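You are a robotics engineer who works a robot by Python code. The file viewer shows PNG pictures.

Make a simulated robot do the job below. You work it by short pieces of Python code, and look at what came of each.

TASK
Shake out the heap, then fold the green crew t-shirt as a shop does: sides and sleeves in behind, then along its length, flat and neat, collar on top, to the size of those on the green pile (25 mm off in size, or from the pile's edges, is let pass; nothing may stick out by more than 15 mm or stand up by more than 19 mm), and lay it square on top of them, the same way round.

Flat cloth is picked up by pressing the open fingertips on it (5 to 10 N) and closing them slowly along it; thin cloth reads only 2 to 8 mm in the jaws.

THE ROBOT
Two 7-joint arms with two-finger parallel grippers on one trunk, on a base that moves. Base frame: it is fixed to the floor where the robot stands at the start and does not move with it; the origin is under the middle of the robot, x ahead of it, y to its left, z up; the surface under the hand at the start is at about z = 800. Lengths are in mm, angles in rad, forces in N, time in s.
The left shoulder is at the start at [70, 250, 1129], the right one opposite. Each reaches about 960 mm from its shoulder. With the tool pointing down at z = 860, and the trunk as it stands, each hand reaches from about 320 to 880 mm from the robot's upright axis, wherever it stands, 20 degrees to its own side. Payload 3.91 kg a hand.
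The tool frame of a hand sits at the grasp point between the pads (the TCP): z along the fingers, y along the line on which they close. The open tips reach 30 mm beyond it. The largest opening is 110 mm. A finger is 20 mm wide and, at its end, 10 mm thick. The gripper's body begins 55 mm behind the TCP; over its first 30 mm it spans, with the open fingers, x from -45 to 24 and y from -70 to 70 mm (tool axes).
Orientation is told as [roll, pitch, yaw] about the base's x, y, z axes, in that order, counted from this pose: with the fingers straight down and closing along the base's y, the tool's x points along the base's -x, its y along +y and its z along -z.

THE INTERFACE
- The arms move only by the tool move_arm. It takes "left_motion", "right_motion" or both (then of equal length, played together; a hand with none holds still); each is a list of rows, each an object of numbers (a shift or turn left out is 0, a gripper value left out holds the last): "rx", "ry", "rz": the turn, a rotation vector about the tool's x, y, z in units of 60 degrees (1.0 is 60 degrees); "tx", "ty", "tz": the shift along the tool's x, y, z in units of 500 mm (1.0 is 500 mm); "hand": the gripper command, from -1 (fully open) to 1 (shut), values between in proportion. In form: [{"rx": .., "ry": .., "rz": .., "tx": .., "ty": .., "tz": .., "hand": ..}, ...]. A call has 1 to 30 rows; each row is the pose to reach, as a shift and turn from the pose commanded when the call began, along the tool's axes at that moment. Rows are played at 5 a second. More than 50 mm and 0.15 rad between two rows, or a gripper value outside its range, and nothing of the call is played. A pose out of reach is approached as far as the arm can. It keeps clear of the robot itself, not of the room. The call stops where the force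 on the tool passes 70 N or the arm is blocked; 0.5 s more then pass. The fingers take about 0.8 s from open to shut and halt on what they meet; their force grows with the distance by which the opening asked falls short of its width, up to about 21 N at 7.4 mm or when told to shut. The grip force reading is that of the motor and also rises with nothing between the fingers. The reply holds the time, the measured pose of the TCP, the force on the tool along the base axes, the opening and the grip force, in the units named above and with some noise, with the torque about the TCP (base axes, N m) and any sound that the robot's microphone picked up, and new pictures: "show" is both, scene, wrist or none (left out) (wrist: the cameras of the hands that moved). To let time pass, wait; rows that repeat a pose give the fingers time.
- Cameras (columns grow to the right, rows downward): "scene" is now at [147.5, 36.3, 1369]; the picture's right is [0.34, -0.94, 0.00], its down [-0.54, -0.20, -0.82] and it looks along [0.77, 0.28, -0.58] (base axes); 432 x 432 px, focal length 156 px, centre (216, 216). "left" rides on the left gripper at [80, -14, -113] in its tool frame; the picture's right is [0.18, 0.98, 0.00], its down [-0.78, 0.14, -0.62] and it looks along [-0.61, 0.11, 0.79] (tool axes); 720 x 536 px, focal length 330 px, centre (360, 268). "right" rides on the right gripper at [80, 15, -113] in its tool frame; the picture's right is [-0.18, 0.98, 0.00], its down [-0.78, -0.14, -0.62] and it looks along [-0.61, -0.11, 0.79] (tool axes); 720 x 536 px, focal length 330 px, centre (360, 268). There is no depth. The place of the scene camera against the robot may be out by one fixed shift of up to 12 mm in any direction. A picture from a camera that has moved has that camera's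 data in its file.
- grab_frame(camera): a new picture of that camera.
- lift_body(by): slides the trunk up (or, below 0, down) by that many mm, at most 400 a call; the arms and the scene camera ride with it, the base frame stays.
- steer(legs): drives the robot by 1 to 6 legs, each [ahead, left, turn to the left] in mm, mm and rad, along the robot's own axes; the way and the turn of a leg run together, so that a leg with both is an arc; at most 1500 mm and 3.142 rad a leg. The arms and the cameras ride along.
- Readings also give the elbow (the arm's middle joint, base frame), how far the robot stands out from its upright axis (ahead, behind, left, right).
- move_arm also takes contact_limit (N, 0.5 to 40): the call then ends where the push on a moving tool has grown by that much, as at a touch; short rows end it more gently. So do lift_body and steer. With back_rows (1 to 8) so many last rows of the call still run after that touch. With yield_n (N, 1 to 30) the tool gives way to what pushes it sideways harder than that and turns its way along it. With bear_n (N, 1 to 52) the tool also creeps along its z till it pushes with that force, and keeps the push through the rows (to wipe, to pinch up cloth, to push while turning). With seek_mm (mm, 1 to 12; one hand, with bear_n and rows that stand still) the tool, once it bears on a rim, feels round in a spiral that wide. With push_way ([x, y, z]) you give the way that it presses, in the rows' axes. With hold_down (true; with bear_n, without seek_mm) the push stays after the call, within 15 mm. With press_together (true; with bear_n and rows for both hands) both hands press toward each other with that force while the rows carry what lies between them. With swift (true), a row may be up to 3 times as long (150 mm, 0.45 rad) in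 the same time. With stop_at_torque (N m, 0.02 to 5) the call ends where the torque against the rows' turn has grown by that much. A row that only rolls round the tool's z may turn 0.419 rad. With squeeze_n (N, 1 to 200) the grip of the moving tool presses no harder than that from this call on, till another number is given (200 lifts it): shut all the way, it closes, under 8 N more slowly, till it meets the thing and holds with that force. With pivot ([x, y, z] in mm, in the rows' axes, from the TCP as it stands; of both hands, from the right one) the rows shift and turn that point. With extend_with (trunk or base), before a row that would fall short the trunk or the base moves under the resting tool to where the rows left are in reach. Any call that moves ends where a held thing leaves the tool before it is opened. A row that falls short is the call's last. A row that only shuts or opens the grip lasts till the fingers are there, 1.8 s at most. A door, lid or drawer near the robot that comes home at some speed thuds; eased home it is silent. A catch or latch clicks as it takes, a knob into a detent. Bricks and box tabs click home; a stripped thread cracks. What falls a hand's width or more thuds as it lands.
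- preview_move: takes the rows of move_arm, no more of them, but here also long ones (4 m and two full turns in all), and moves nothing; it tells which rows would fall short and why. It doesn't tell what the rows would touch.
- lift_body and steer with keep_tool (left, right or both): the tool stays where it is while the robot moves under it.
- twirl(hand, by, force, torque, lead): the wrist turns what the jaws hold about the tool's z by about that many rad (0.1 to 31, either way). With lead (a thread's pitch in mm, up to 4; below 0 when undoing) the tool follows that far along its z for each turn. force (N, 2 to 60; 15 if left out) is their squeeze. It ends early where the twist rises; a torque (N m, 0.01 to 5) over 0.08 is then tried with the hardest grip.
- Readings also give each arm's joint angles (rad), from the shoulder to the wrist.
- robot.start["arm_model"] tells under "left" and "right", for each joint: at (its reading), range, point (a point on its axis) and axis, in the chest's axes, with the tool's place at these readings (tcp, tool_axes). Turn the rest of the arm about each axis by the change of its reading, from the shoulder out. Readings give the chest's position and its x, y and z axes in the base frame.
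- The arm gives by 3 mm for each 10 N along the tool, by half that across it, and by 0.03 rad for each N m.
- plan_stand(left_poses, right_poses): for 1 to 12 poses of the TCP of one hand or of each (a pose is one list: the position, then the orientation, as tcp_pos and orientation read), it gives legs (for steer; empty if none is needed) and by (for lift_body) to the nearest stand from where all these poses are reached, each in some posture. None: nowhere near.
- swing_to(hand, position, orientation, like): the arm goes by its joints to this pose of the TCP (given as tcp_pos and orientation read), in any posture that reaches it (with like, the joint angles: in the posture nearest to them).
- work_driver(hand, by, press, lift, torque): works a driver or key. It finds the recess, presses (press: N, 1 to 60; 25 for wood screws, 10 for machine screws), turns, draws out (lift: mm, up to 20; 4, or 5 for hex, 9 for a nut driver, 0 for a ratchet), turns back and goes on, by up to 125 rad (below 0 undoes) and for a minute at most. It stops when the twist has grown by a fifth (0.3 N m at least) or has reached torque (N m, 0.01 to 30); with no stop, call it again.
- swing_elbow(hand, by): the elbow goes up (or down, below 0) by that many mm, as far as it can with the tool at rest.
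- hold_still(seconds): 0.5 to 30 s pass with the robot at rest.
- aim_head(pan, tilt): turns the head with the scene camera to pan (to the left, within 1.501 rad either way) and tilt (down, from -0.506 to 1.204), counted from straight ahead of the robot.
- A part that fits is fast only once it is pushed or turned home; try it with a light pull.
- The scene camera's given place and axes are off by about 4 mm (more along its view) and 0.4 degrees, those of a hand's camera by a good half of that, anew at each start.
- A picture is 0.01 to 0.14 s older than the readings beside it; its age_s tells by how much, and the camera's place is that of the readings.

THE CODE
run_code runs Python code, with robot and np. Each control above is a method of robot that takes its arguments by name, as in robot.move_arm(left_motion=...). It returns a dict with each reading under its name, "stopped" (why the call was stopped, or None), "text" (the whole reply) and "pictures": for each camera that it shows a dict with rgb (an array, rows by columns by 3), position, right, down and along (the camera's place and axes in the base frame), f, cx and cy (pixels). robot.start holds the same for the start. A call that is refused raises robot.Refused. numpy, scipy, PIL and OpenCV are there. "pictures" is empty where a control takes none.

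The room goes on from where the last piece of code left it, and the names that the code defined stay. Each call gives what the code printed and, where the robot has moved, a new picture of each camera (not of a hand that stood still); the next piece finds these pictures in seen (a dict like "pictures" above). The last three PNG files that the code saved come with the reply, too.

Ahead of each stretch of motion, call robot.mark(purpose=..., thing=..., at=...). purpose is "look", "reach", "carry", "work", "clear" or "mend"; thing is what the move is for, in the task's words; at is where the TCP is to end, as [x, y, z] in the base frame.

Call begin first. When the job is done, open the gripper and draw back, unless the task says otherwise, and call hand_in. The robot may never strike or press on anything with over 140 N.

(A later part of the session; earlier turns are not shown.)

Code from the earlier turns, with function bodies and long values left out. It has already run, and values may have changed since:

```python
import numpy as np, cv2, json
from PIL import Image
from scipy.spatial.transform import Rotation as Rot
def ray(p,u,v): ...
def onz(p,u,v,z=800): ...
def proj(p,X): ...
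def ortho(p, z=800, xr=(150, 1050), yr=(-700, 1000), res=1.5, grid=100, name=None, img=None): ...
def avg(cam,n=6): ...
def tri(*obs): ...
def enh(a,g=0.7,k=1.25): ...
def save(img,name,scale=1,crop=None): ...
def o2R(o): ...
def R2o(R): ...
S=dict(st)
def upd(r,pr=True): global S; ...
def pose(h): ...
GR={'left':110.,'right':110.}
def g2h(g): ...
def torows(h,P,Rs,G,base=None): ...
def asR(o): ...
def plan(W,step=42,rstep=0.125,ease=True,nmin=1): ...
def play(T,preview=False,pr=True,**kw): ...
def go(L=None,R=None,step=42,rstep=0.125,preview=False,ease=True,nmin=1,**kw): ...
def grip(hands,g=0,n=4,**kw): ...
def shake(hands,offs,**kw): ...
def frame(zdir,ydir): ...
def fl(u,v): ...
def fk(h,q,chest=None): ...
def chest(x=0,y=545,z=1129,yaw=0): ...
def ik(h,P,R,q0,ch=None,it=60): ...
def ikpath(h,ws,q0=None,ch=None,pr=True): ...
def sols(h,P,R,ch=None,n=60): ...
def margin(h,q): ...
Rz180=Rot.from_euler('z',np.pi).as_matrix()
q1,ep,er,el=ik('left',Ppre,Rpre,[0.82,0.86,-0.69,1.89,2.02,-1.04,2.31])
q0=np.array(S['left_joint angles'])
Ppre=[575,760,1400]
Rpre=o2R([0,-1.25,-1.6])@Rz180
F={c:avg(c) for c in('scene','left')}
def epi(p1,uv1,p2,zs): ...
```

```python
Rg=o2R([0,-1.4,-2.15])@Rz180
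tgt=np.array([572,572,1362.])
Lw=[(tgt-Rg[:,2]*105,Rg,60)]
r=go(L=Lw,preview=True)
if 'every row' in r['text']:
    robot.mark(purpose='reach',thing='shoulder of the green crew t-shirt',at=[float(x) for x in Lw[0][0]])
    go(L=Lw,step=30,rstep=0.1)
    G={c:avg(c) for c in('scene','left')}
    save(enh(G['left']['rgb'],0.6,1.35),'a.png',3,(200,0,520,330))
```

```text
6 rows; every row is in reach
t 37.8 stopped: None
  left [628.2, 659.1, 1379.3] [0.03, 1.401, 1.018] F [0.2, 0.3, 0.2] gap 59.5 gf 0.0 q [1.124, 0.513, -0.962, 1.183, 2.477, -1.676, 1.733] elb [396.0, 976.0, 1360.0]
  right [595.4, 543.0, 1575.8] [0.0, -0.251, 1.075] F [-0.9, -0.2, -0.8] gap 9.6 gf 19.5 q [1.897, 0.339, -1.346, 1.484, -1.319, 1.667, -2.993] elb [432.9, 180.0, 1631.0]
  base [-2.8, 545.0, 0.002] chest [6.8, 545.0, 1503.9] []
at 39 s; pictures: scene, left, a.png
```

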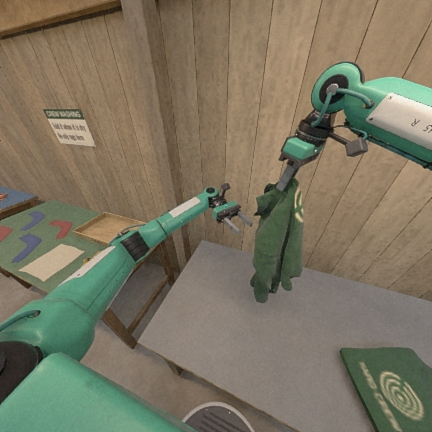

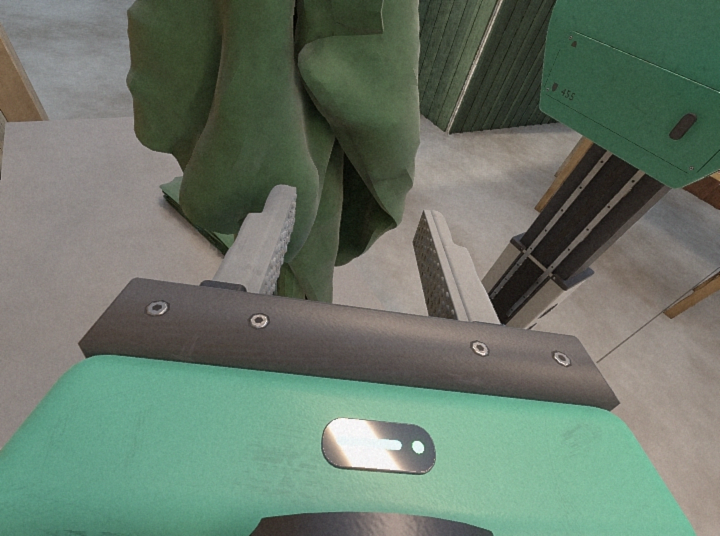

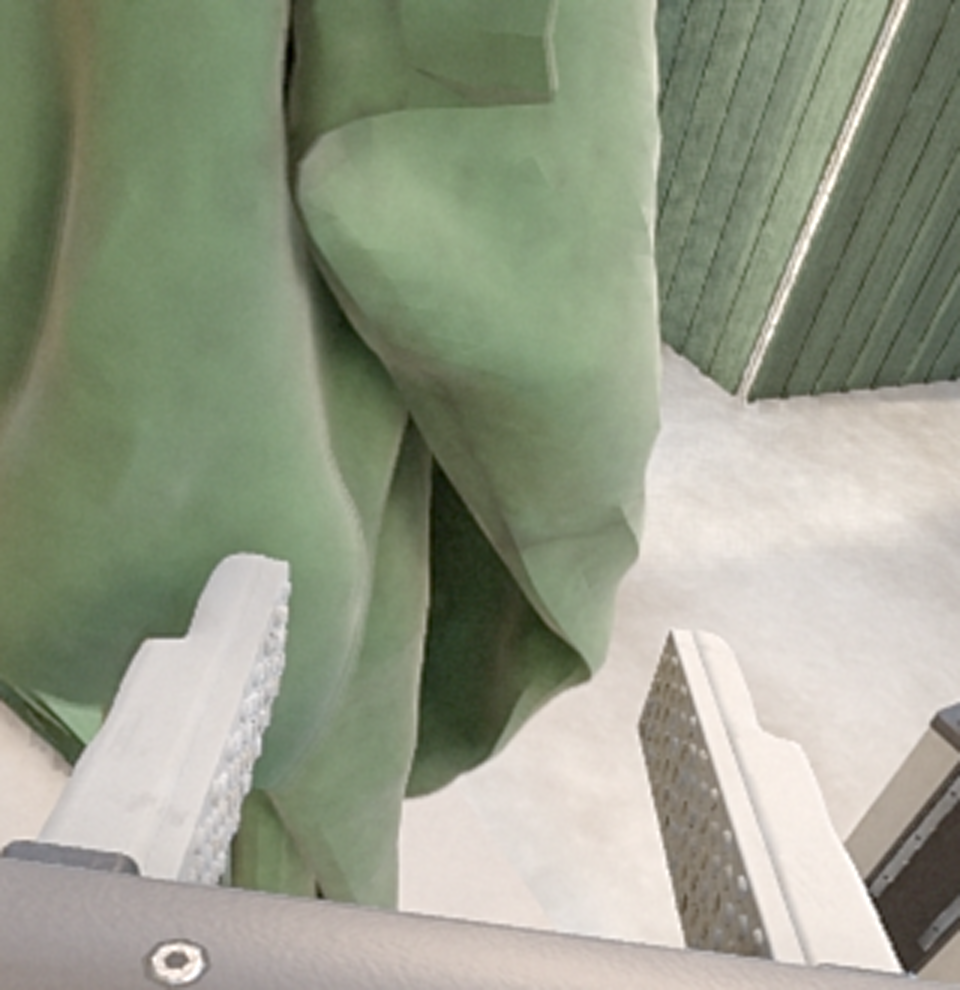

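```python
def curve3(p1,pts1,p2,poly2):
    # for each pixel in picture 1, the place along its ray that falls on the polyline in picture 2
    poly=np.array(poly2,float); t=np.linspace(0,len(poly)-1,400); pl=np.stack([np.interp(t,np.arange(len(poly)),poly[:,i]) for i in(0,1)],1); out=[]
    for uv in pts1:
        o,d=ray(p1,*uv); X=o+np.outer(np.arange(80,900,0.5),d); q=proj(p2,X)
        dd=np.linalg.norm(q[:,None]-pl[None],axis=2).min(1); i=dd.argmin(); out.append(X[i]); print(np.round(uv,1),X[i].round(),round(dd[i],2))
    return np.array(out)
c3=lambda u,v:(200+u/3,v/3)
print(tri((G['left'],*c3(520,552)),(F['left'],*c3(505,360))))
print(tri((G['left'],*c3(590,672)),(F['left'],*c3(590,528))))
curve3(G['left'],[c3(*x) for x in[(340,305),(380,360),(410,410),(450,475),(490,530),(530,595),(590,672)]],F['left'],[c3(*x) for x in[(295,0),(330,70),(385,140),(425,180),(445,235),(500,360),(520,405),(590,528)]])
print('seam'); curve3(G['left'],[c3(*x) for x in[(520,552),(560,543),(600,528)]],F['left'],[c3(*x) for x in[(505,360),(560,365),(600,358),(655,340)]])
print('body edge'); curve3(G['left'],[c3(*x) for x in[(432,470),(428,600),(415,750)]],F['left'],[c3(*x) for x in[(512,400),(490,560),(470,680)]]);
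```

```text
(array([ 563.8,  581.1, 1350.3]), [0.6, 0.6])
(array([ 523.6,  578.4, 1296.5]), [1.5, 1.5])
[313.3 101.7] [ 610.  572. 1404.] 0.08
[326.7 120. ] [ 596.  564. 1389.] 0.12
[336.7 136.7] [ 587.  563. 1377.] 0.14
[350.  158.3] [ 577.  567. 1363.] 0.23
[363.3 176.7] [ 568.  574. 1352.] 0.2
[376.7 198.3] [ 554.  578. 1333.] 0.22
[396.7 224. ] [ 529.  583. 1304.] 0.14
seam
[373.3 184. ] [ 564.  581. 1350.] 1.46
[386.7 181. ] [ 559.  588. 1356.] 0.06
[400. 176.] [ 547.  587. 1357.] 0.05
body edge
[344.  156.7] [ 545.  513. 1328.] 31.2
[342.7 200. ] [ 553.  533. 1298.] 0.08
[338.3 250. ] [ 548.  535. 1234.] 0.1
at 39 s; pictures: none, as the robot has not moved
```

```python
for sg in(1,-1):
    Rt=Rg@Rot.from_euler('z',sg*0.33).as_matrix()
    if Rt[:,0]@np.array([0.83,-0.55,0])>0.1: break
print(Rt.round(2))
tgt=np.array([561,583,1358.])
robot.mark(purpose='reach',thing='shoulder of the green crew t-shirt',at=[float(x) for x in tgt])
go(L=[(tgt-Rt[:,2]*50,Rt,56),(tgt,Rt,56)],step=22,rstep=0.1)
H={c:avg(c,3) for c in('left',)}
save(enh(H['left']['rgb'],0.6,1.35),'a.png',3,(200,0,520,330))
```

```text
[[ 0.18 -0.82 -0.54]
 [-0.31  0.47 -0.82]
 [ 0.93  0.32 -0.17]]
t 41.4 stopped: None
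  left [562.1, 583.1, 1357.7] [1.073, 1.201, 2.102] F [0.1, 0.3, 0.1] gap 56.4 gf 0.1 q [1.068, 0.538, -1.065, 1.464, 2.477, -1.401, 2.096] elb [383.0, 983.9, 1342.9]
  right [596.0, 542.3, 1575.8] [0.0, -0.251, 1.075] F [-0.3, 0.1, -1.1] gap 9.6 gf 19.4 q [1.897, 0.337, -1.346, 1.482, -1.319, 1.667, -2.993] elb [432.9, 180.0, 1631.0]
  base [-2.8, 545.0, 0.002] chest [7.1, 544.2, 1503.6] []
at 42 s; pictures: scene, left, a.png
```

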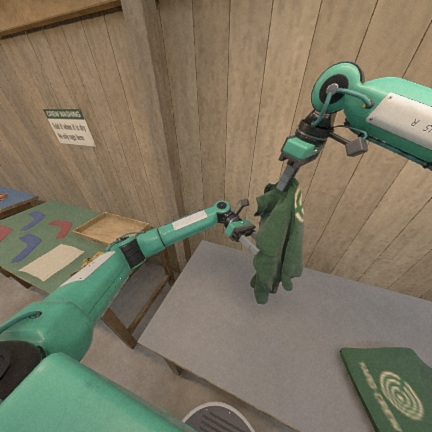

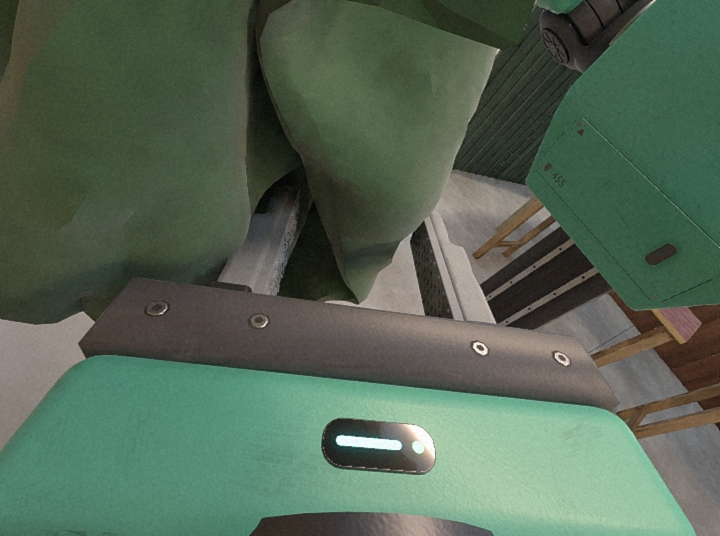

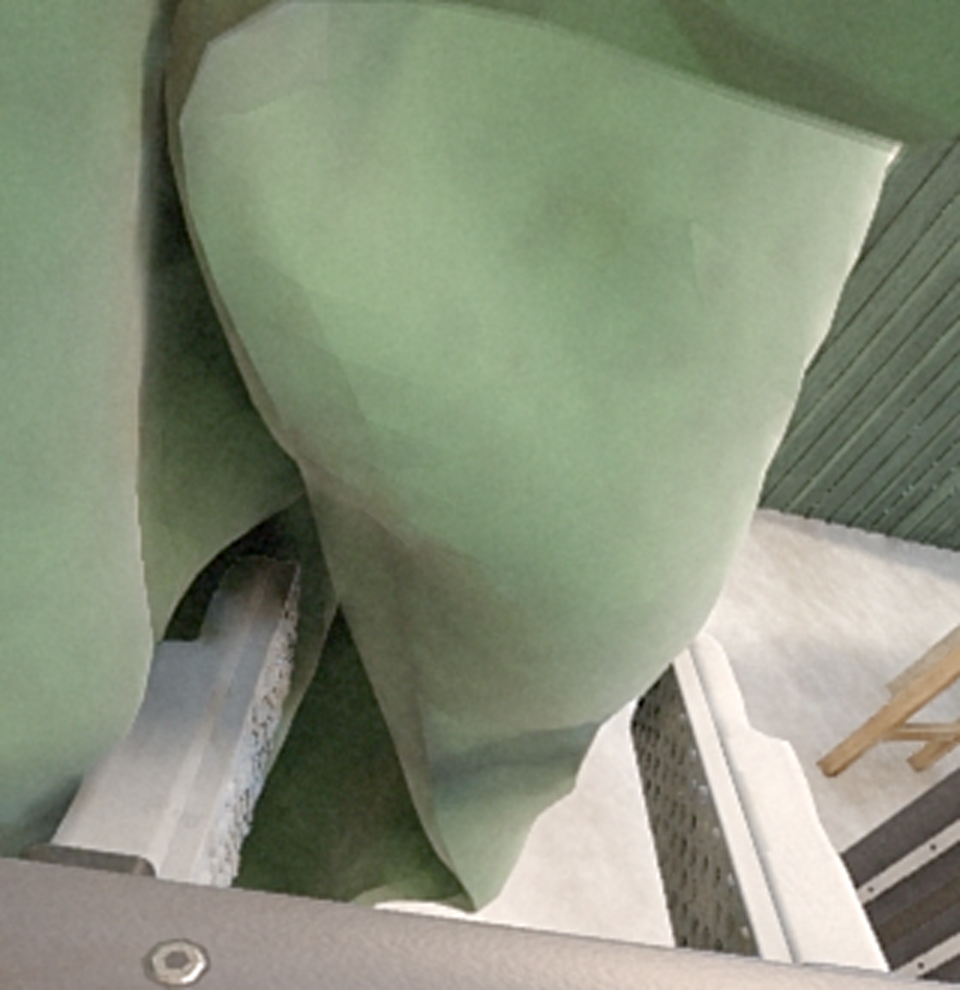

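```python
GR['left']=56
grip(['left'],0,1)
RLh=frame((0.45,-0.3,-0.84),(-1,0,0))
ikpath('left',[([585,660,1480],frame((-0.1,-0.75,-0.65),(-1,0,0.1))),([600,640,1650],RLh)])
RRpre=o2R([0,-1.3,1.35])@Rz180
ikpath('right',[([600,455,1560],[0,-0.2,0.9]),([580,330,1520],[0,0,0]),([560,300,1400],frame((0.1,0.5,-0.85),(1,0,0))),([560,340,1300],RRpre)])
print(RRpre.round(2))
```

```text
t 43.2 stopped: None
  left [562.1, 583.1, 1356.8] [1.084, 1.2, 2.11] F [0.3, 0.2, -0.1] gap 2.9 gf 20.8 q [1.065, 0.538, -1.065, 1.463, 2.478, -1.401, 2.094] elb [382.9, 983.9, 1342.0]
  right [596.0, 542.4, 1575.7] [0.0, -0.251, 1.075] F [-0.3, 0.0, -1.1] gap 9.6 gf 19.1 q [1.897, 0.339, -1.346, 1.482, -1.319, 1.667, -2.993] elb [432.9, 180.0, 1631.0]
  base [-2.8, 545.0, 0.002] chest [7.0, 544.3, 1503.6] []
left [ 585  660 1480] [0.19 0.85 1.68] q [ 1.49  0.79 -1.19  1.69  2.16 -1.28  2.5 ] err 0.0 0.0 elb [ 367. 1063. 1487.]
left [ 600  640 1650] [-0.47  0.34  1.57] q [ 2.03  0.61 -1.37  1.68  1.71 -1.48  2.8 ] err 0.0 0.0 elb [ 374. 1005. 1659.]
right [ 600  455 1560] [ 0.  -0.2  0.9] q [ 1.94  0.51 -1.45  1.57 -1.28  1.67 -2.92] err 0.1 0.0 elb [ 408.  115. 1634.]
right [ 580  330 1520] [0. 0. 0.] q [ 2.06  0.72 -1.71  1.67 -1.19  1.72 -2.19] err 0.3 0.001 elb [ 353.   44. 1648.]
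right [ 560  300 1400] [ 0.1   0.53 -1.57] q [ 1.9   1.08 -1.82  1.91 -1.1   1.11 -0.81] err 0.0 0.0 elb [ 272.  -51. 1564.]
right [ 560  340 1300] [ 0.    1.3  -1.79] q [ 1.23  1.16 -1.55  1.87 -0.36  0.59 -1.6 ] err 0.0 0.0 elb [ 242.  -66. 1443.]
[[ 0.06  0.98  0.21]
 [ 0.26 -0.22  0.94]
 [ 0.96  0.   -0.27]]
at 43 s; pictures: scene, left
```

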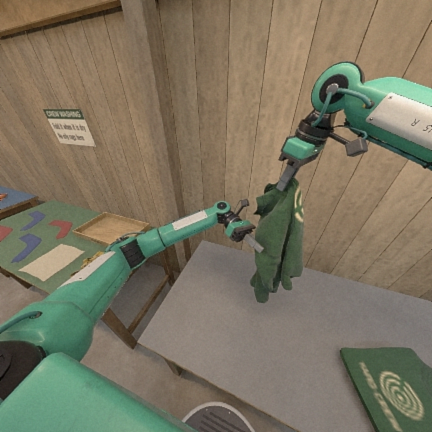

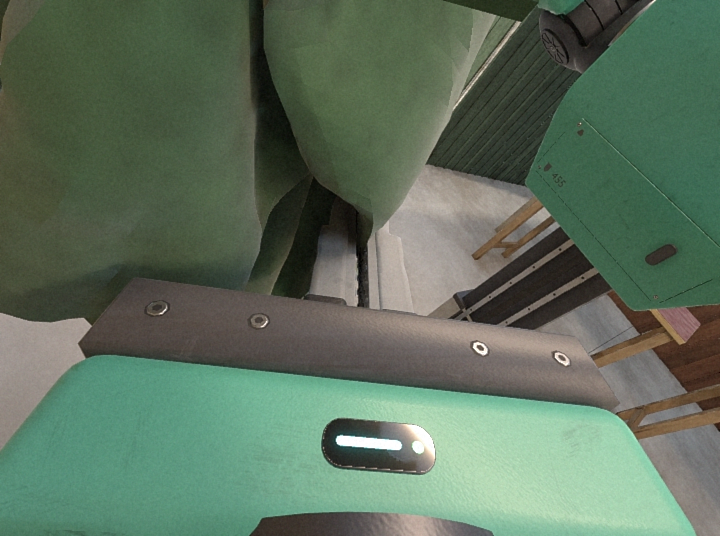

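```python
robot.mark(purpose='work',thing='hang the green crew t-shirt from one shoulder',at=[600,650,1620])
go(L=[([580,670,1470],frame((-0.15,-0.75,-0.62),(-1,0.1,0.1)),0),([600,650,1620],RLh,0)],
   R=[([598,495,1565],[0,-0.22,0.95],0),([600,465,1520],[0,-0.1,0.6],0)],step=38)
print(S['left_finger_gap'])
if S['left_finger_gap']>1.0:
    robot.mark(purpose='reach',thing='other shoulder of the green crew t-shirt',at=[560,370,1330])
    grip(['right'],70,1)
    go(L=[([600,650,1635],RLh,0),([600,645,1650],RLh,0),([600,645,1650],RLh,0)],
       R=[([590,370,1540],[0,0,0],70),([560,320,1430],frame((0.1,0.5,-0.85),(1,0,0)),70),([550,370,1330],o2R([0,-1.4,1.35])@Rz180,70)])
I={c:avg(c) for c in('scene','right','left')}
save(enh(I['right']['rgb'],0.6,1.35),'a.png',3,(200,0,520,330))
save(enh(I['scene']['rgb']),'b.png',5,(180,110,330,335))
```

```text
t 46.5 stopped: None
  left [599.0, 647.5, 1619.9] [-0.473, 0.335, 1.569] F [-0.3, -5.4, -4.8] gap 2.9 gf 20.6 q [1.904, 0.63, -1.258, 1.756, 1.609, -1.538, 2.833] elb [384.1, 1013.9, 1620.9]
  right [600.0, 465.9, 1521.6] [0.007, -0.101, 0.607] F [0.0, 5.4, 3.8] gap 9.6 gf 20.4 q [1.869, 0.464, -1.445, 1.58, -1.346, 1.731, -2.59] elb [420.1, 133.2, 1615.8]
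  base [-2.8, 545.0, 0.002] chest [6.8, 543.7, 1505.2] []
2.9
t 48.3 stopped: None
  left [599.7, 649.2, 1621.4] [-0.471, 0.34, 1.567] F [0.2, 0.3, -1.1] gap 2.9 gf 21.0 q [1.904, 0.632, -1.255, 1.752, 1.614, -1.536, 2.827] elb [383.0, 1015.1, 1621.1]
  right [599.7, 466.3, 1521.9] [0.002, -0.098, 0.602] F [-0.2, 0.2, 0.9] gap 69.7 gf 0.1 q [1.873, 0.461, -1.447, 1.58, -1.347, 1.737, -2.583] elb [420.1, 134.1, 1617.1]
  base [-2.8, 545.0, 0.002] chest [6.8, 543.9, 1505.2] []
t 54.7 stopped: None
  left [599.5, 645.7, 1649.4] [-0.471, 0.34, 1.567] F [0.3, 0.4, -1.1] gap 2.9 gf 21.2 q [1.939, 0.604, -1.236, 1.693, 1.639, -1.574, 2.808] elb [384.9, 1005.2, 1634.0]
  right [550.4, 369.2, 1329.0] [0.002, 1.394, -1.789] F [-1.4, 0.8, -0.4] gap 69.7 gf 0.1 q [1.052, 1.136, -1.319, 1.943, -0.405, 0.548, -1.536] elb [235.0, -61.1, 1418.0]
  base [-2.8, 545.0, 0.002] chest [5.7, 542.8, 1505.1] []
at 55 s; pictures: scene, right, left, a.png, b.png
```

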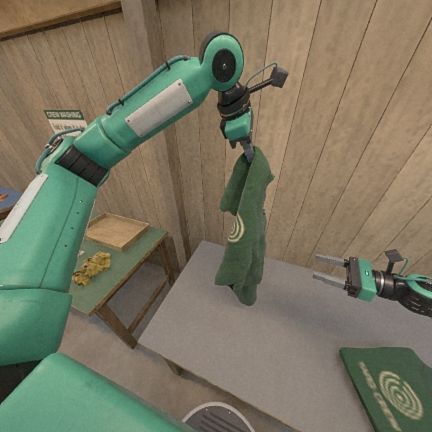

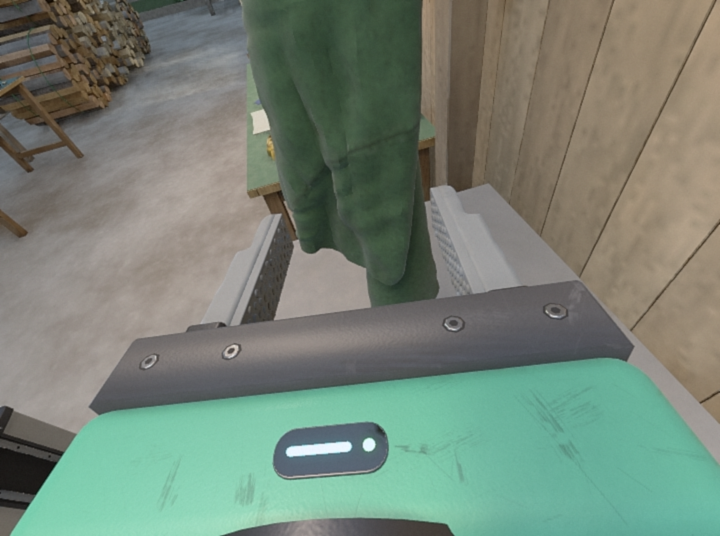

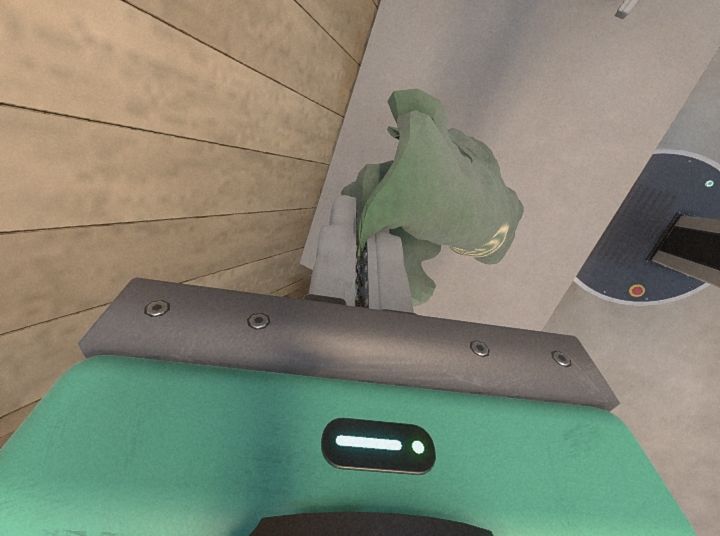

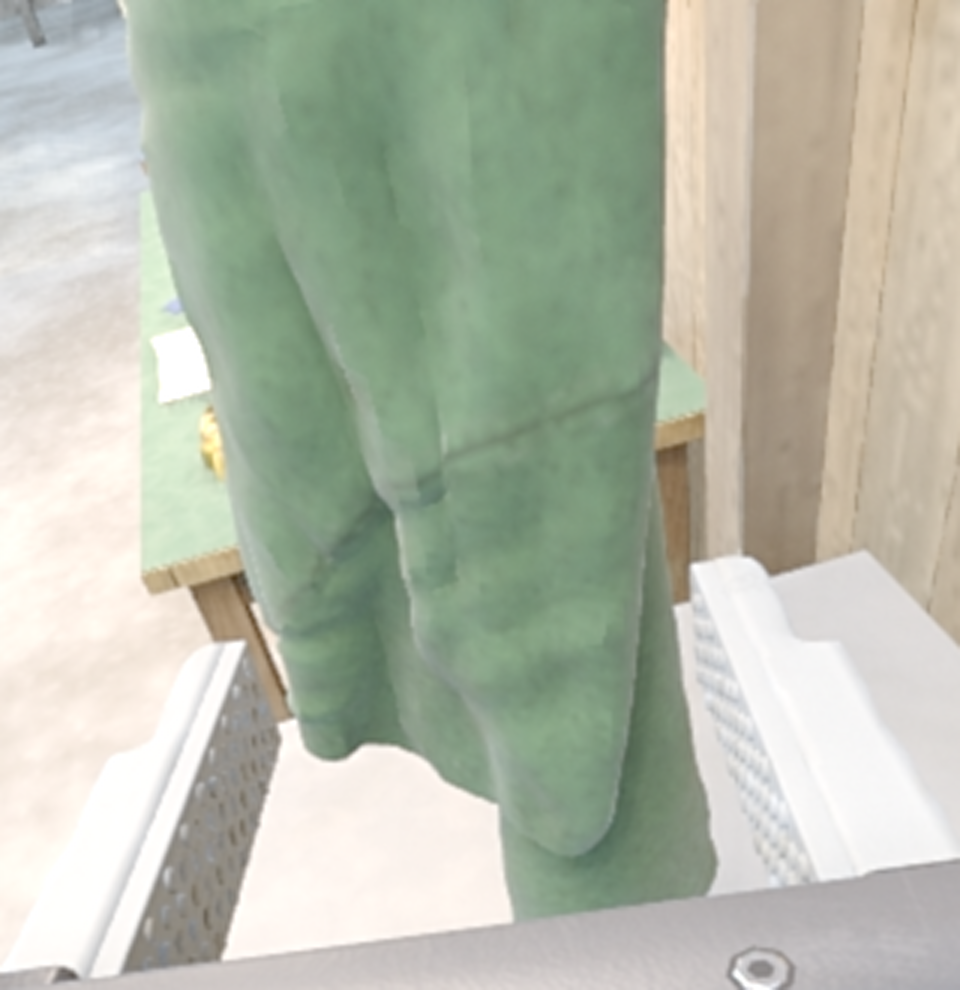

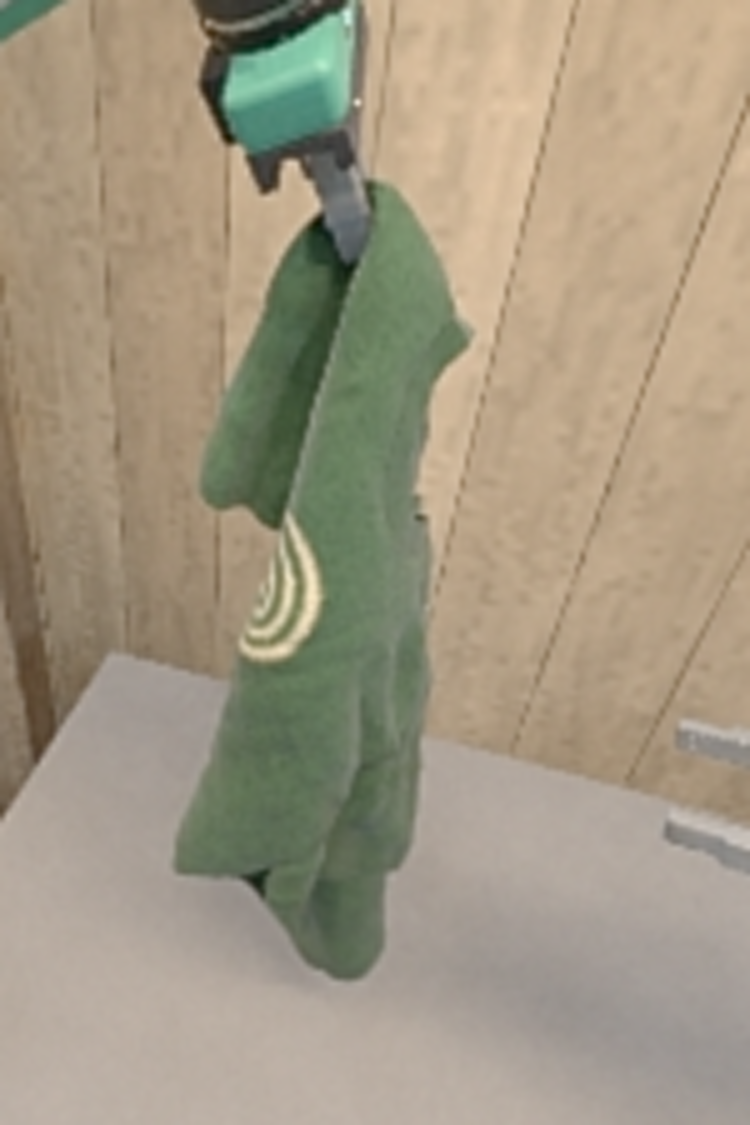

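```python
print(tri((I['right'],*c3(657,378)),(I['scene'],180+430/5,110+680/5)))
RLh2=frame((0.25,-0.4,-0.88),(-0.1,1,-0.4))
Lw=[([600,645,1650],RLh2,0)]
r=go(L=Lw,preview=True)
if 'every row' in r['text']:
    robot.mark(purpose='work',thing='turn the other shoulder of the green crew t-shirt toward the right hand',at=[600,645,1650])
    go(L=Lw,rstep=0.11)
J={c:avg(c) for c in('scene','right')}
save(enh(J['right']['rgb'],0.6,1.2),'a.png',3,(200,0,520,330))
save(enh(J['scene']['rgb']),'b.png',5,(180,110,330,335))
```

```text
(array([ 637.1,  538. , 1286.1]), [4.6, 4.6])
13 rows; every row is in reach
t 58.7 stopped: None
  left [599.6, 645.0, 1650.1] [-0.457, -0.193, 0.183] F [0.2, 0.1, -1.1] gap 2.9 gf 20.9 q [1.852, 0.564, -1.117, 1.567, 1.789, -1.665, 1.26] elb [400.9, 992.0, 1610.1]
  right [550.4, 369.2, 1329.0] [0.002, 1.394, -1.789] F [-1.2, 0.7, 0.0] gap 69.7 gf 0.0 q [1.054, 1.138, -1.319, 1.943, -0.405, 0.548, -1.534] elb [233.7, -61.0, 1417.8]
  base [-2.8, 545.0, 0.002] chest [6.0, 542.8, 1504.9] []
at 60 s; pictures: scene, left, a.png, b.png
```

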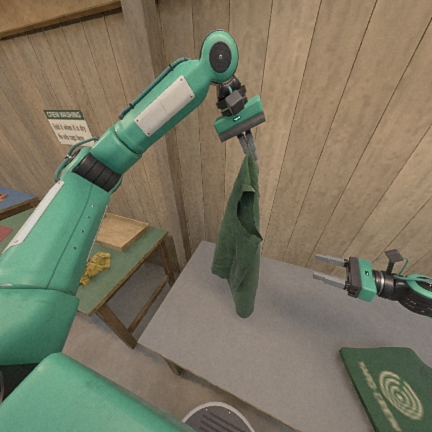

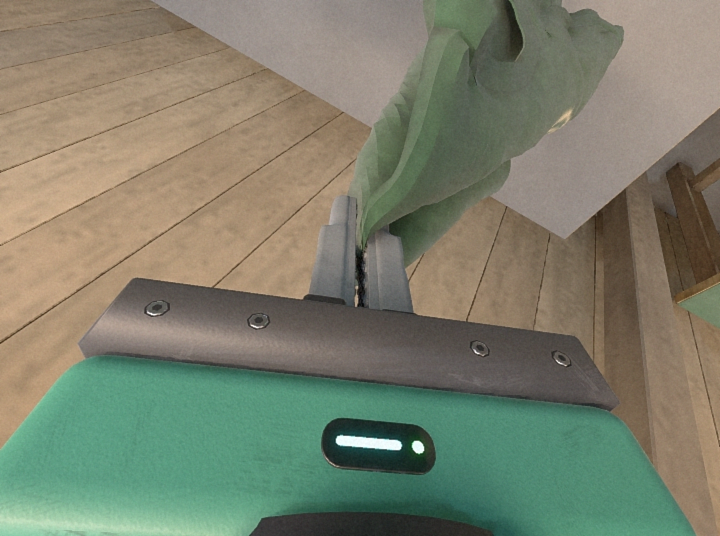

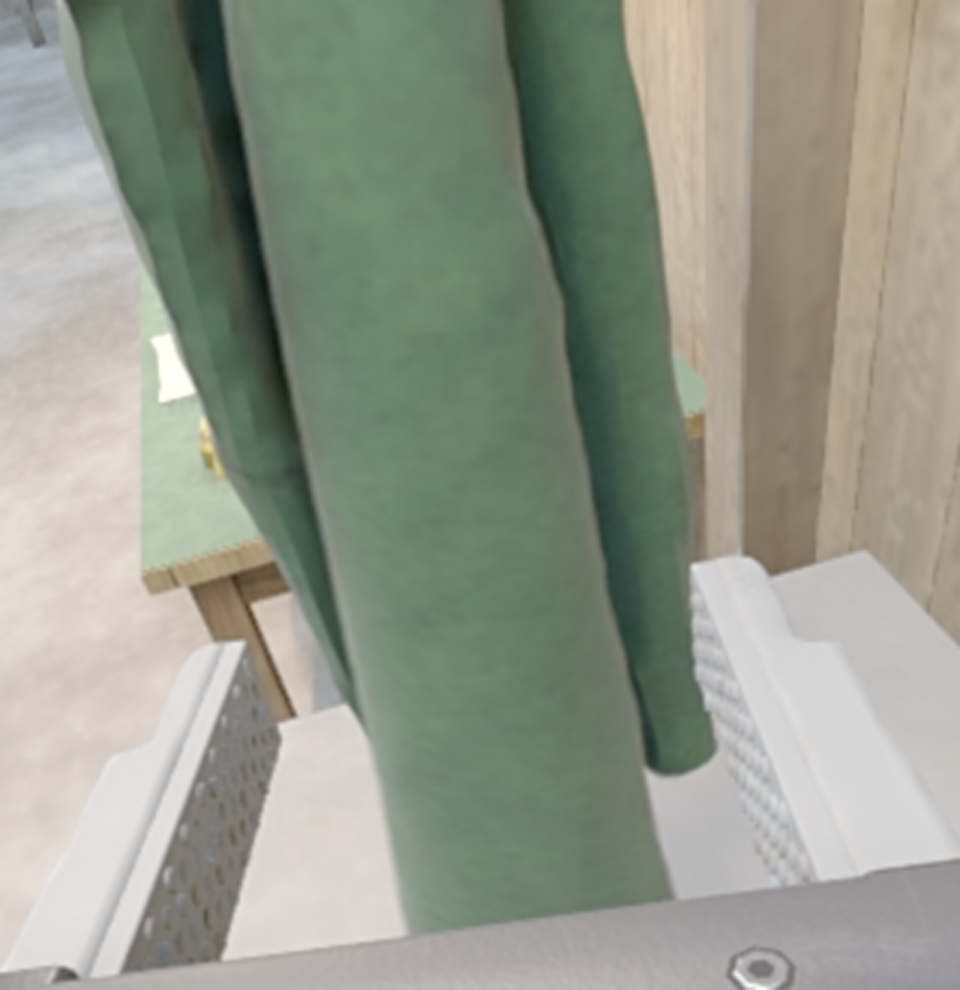

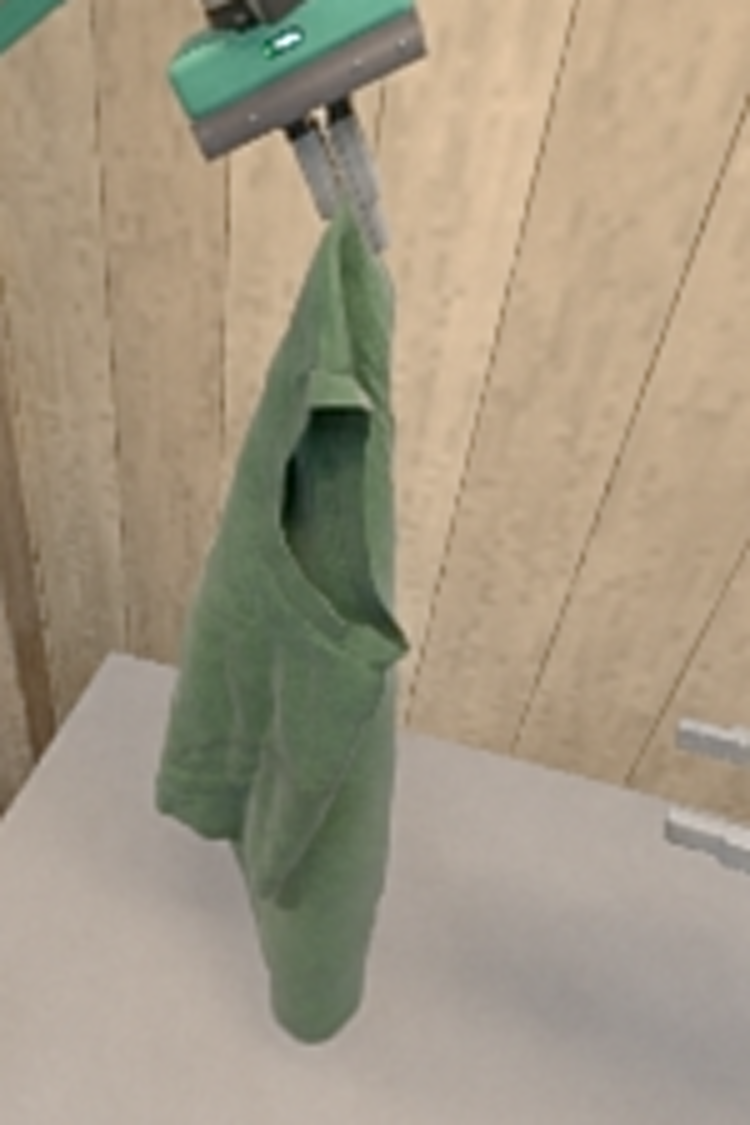

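```python
J2={c:avg(c,10) for c in('scene','right','left')}
print(np.abs(J2['right']['rgb']-J['right']['rgb']).mean())
J=J2
save(enh(J['right']['rgb'],0.6,1.3),'a.png',4,(190,0,420,260))
save(enh(J['scene']['rgb'],0.6,1.3),'b.png',10,(205,200,275,305))
```

```text
1.7321972314354155
at 60 s; pictures: a.png, b.png
```

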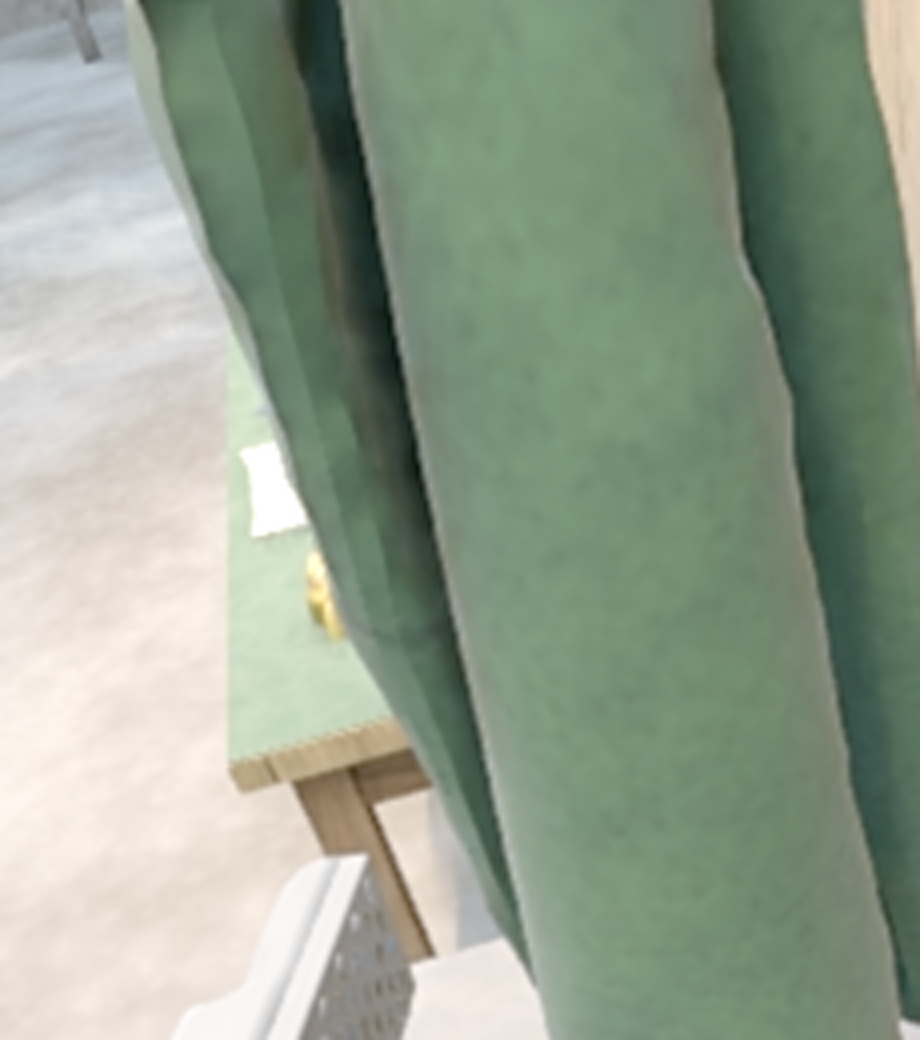

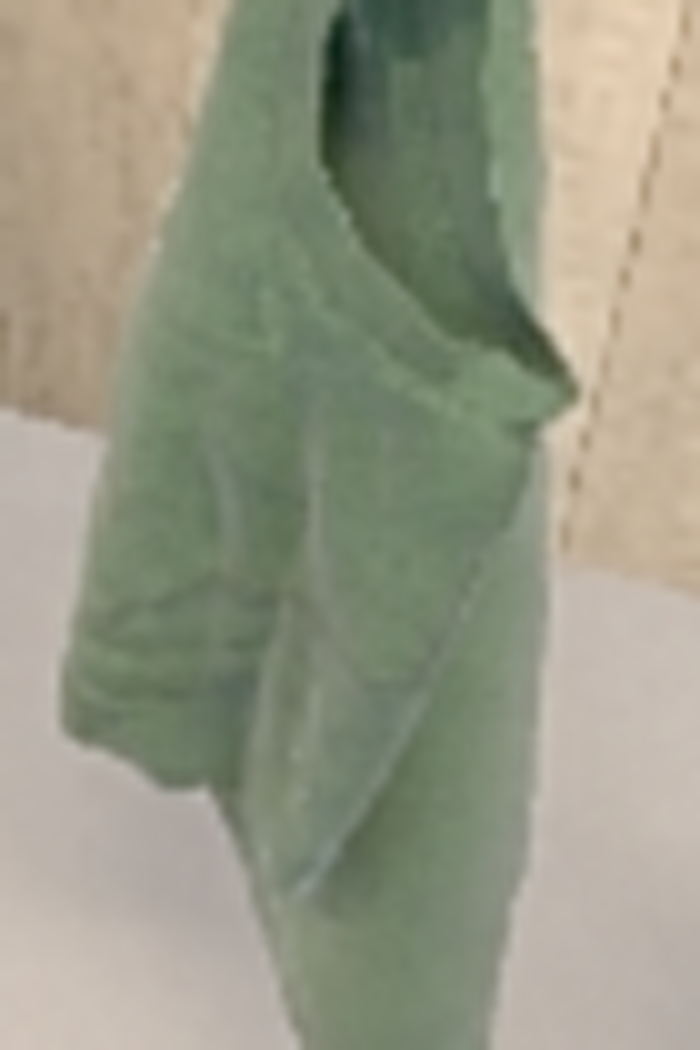

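```python
c4=lambda u,v:(190+u/4,v/4); s10=lambda u,v:(205+u/10,200+v/10)
print(tri((J['right'],*c4(395,640)),(J['scene'],*s10(425,685))))
pts=curve3(J['scene'],[s10(*x) for x in[(510,520),(470,600),(425,685),(370,780)]],J['right'],[c4(*x) for x in[(205,0),(260,180),(300,330),(350,450),(395,640),(450,790),(510,930)]])
print('body left edge'); 
for uv in [c4(420,450),c4(465,640)]:
    o,d=ray(J['right'],*uv); print([ (o+d*(y-o[1])/d[1]).round().tolist() for y in (540,570,600)])
print(J['right']['position'])
```

```text
(array([ 518.4,  589.4, 1266.2]), [2.4, 2.4])
[256. 252.] [ 526.  572. 1349.] 0.15
[252. 260.] [ 525.  579. 1306.] 0.1
[247.5 268.5] [ 520.  589. 1260.] 0.1
[242. 278.] [ 520.  603. 1194.] 0.09
body left edge
[[541.0, 540.0, 1328.0], [541.0, 570.0, 1317.0], [541.0, 600.0, 1306.0]]
[[538.0, 540.0, 1288.0], [537.0, 570.0, 1273.0], [537.0, 600.0, 1257.0]]
[ 542.8  270.7 1428.2]
at 60 s; pictures: none, as the robot has not moved
```

```python
RgR=o2R([0,-1.48,1.42])@Rz180
tgtR=np.array([515,580,1279.])
robot.mark(purpose='reach',thing='other shoulder of the green crew t-shirt',at=[float(x) for x in tgtR])
go(R=[(tgtR-RgR[:,2]*70,RgR,40)],step=35)
K={c:avg(c,8) for c in('right','scene')}
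im=enh(K['right']['rgb'],0.6,1.3).astype(np.uint8).copy()
for X in list(pts)+[tgtR]:
    u,v=proj(K['right'],X); cv2.circle(im,(int(u),int(v)),2,(255,0,0),-1)
save(im,'a.png',3,(200,0,520,330))
```

```text
t 62.6 stopped: None
  left [600.1, 645.2, 1649.9] [-0.459, -0.194, 0.185] F [0.1, -0.1, -1.2] gap 2.9 gf 21.2 q [1.85, 0.562, -1.119, 1.567, 1.787, -1.663, 1.262] elb [402.0, 992.1, 1610.1]
  right [504.6, 511.0, 1285.2] [-0.004, 1.48, -1.724] F [-1.3, 0.8, 0.0] gap 39.5 gf 0.0 q [0.951, 0.869, -1.379, 2.005, -0.473, 0.297, -1.607] elb [294.9, 1.0, 1350.0]
  base [-2.8, 545.0, 0.002] chest [6.0, 543.3, 1505.3] []
at 63 s; pictures: scene, right, a.png
```

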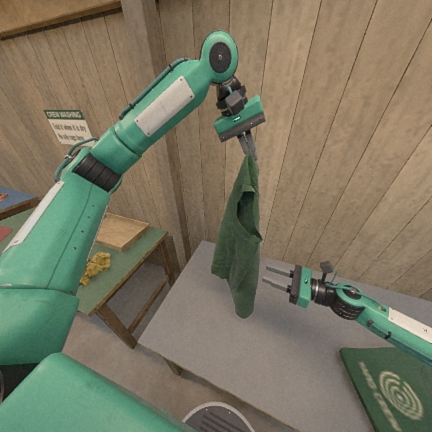

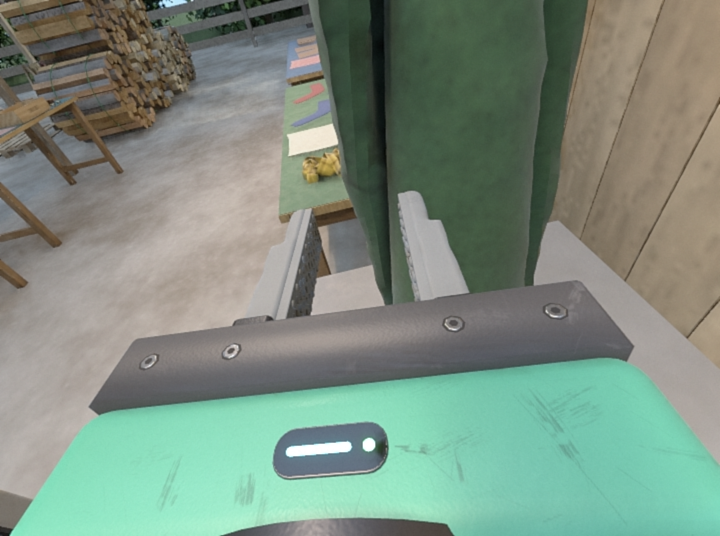

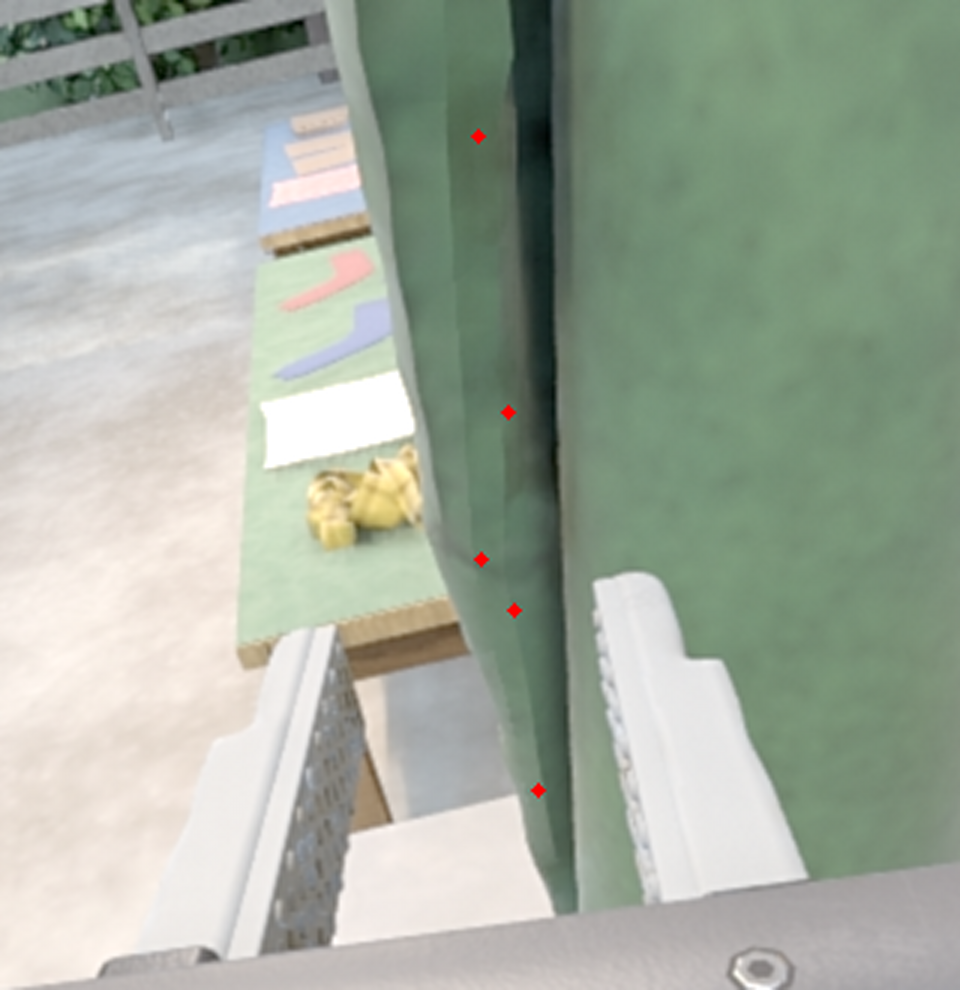

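```python
print(tri((J['right'],*c4(395,640)),(K['right'],*c3(485,560))))
X,e=tri((J['right'],*c4(395,640)),(K['right'],*c3(485,560)),(J['scene'],*s10(425,685))); print(X,e)
curve3(K['right'],[c3(552,200),c3(558,450),c3(565,600)],J['right'],[c4(340,0),c4(375,230),c4(420,450),c4(465,640),c4(520,950)]);
curve3(K['right'],[c3(448,200),c3(462,400),c3(472,510),c3(520,700)],J['right'],[c4(*x) for x in[(205,0),(260,180),(300,330),(350,450),(395,640),(450,790),(510,930)]]);
```

```text
(array([ 518.4,  622.8, 1252.8]), [1.6, 1.6])
[ 517.2  589.8 1269. ] [3.3, 3.5, 3.3]
[384.   66.7] [ 544.  614. 1329.] 0.07
[386. 150.] [ 539.  616. 1281.] 0.07
[388.3 200. ] [ 536.  614. 1243.] 0.01
[349.3  66.7] [ 523.  605. 1335.] 0.13
[354.  133.3] [ 522.  639. 1288.] 0.29
[357.3 170. ] [ 519.  635. 1262.] 0.07
[373.3 233.3] [ 519.  602. 1226.] 0.08
at 63 s; pictures: none, as the robot has not moved
```

```python
def fingerpts(h,gap=None):
    p,R=pose(h); g=S[h+'_finger_gap'] if gap is None else gap
    return [p+R@np.array([x,s*(g/2+t),30]) for s in(1,-1) for x in(-10,10) for t in(0,10)]
def overlay(pic,Xs,name,scale,crop,col=(255,0,0),e=True):
    a=(enh(pic['rgb'],0.6,1.25) if e else pic['rgb'])[crop[1]:crop[3],crop[0]:crop[2]].astype(np.float32)
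    a=np.clip(cv2.resize(a,None,fx=scale,fy=scale,interpolation=cv2.INTER_CUBIC),0,255).astype(np.uint8).copy()
    for X in Xs:
        u,v=proj(pic,X); cv2.circle(a,(int(round((u-crop[0])*scale)),int(round((v-crop[1])*scale))),2,col,-1)
    Image.fromarray(a).save(name)
overlay(K['scene'],fingerpts('right')+fingerpts('left'),'a.png',7,(205,130,305,300))
overlay(K['right'],fingerpts('right'),'b.png',4,(260,160,460,300))
```

```text
at 63 s; pictures: a.png, b.png
```

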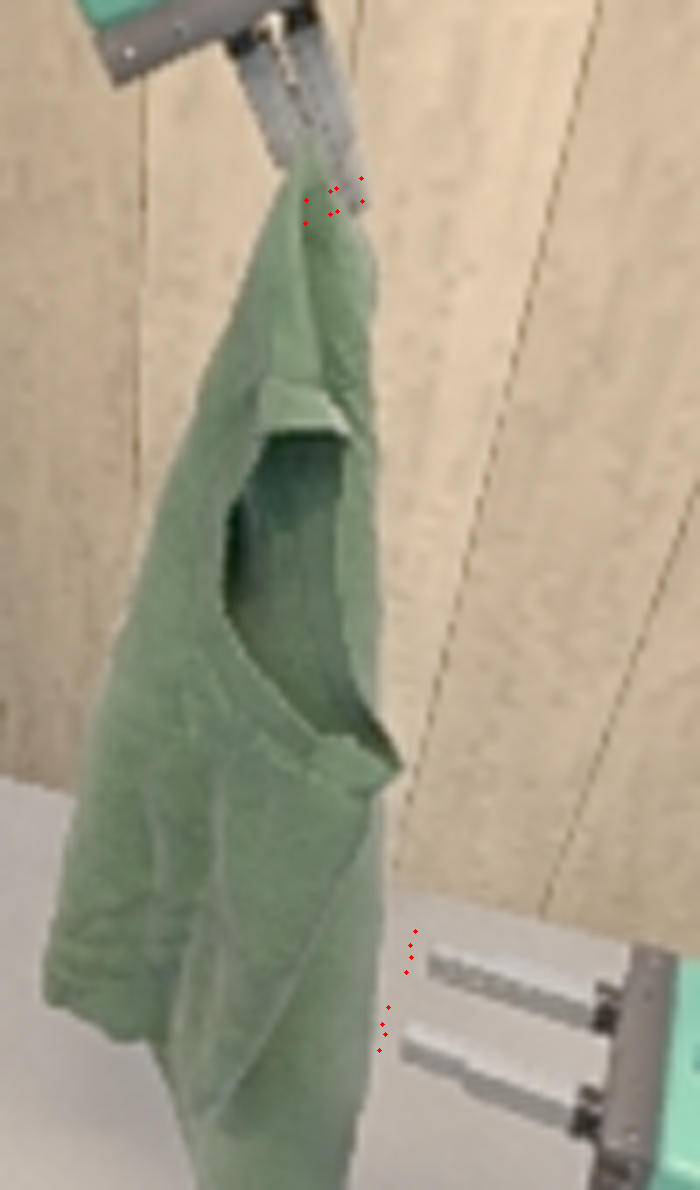

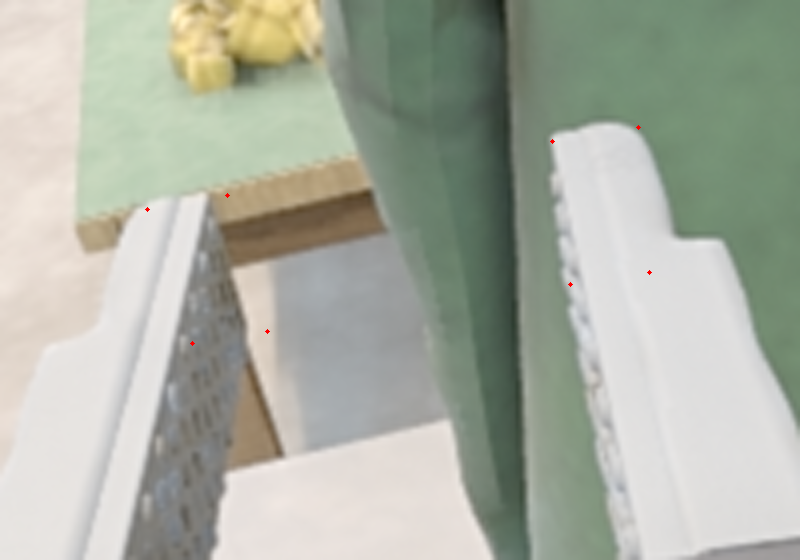

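```python
tgtR=np.array([516,599,1276.])
robot.mark(purpose='reach',thing='other shoulder of the green crew t-shirt',at=[float(x) for x in tgtR])
go(R=[([509,555,1280],RgR,38),(tgtR,RgR,38)],step=22)
M={c:avg(c,5) for c in('right','scene')}
save(enh(M['right']['rgb'],0.55,1.3),'a.png',3,(200,0,520,330))
save(enh(M['scene']['rgb'],0.6,1.3),'b.png',8,(205,200,305,305))
```

```text
t 64.3 stopped: None
  left [600.2, 645.7, 1650.1] [-0.459, -0.194, 0.185] F [0.2, -0.3, -1.3] gap 2.9 gf 20.5 q [1.85, 0.564, -1.117, 1.567, 1.787, -1.663, 1.262] elb [402.0, 992.1, 1610.1]
  right [516.8, 599.3, 1276.1] [0.007, 1.478, -1.715] F [-1.4, 0.6, -0.6] gap 39.5 gf 0.1 q [1.028, 0.651, -1.482, 1.911, -0.531, 0.157, -1.545] elb [353.9, 67.1, 1336.9]
  base [-2.8, 545.0, 0.002] chest [6.3, 543.8, 1505.2] []
at 65 s; pictures: scene, right, a.png, b.png
```

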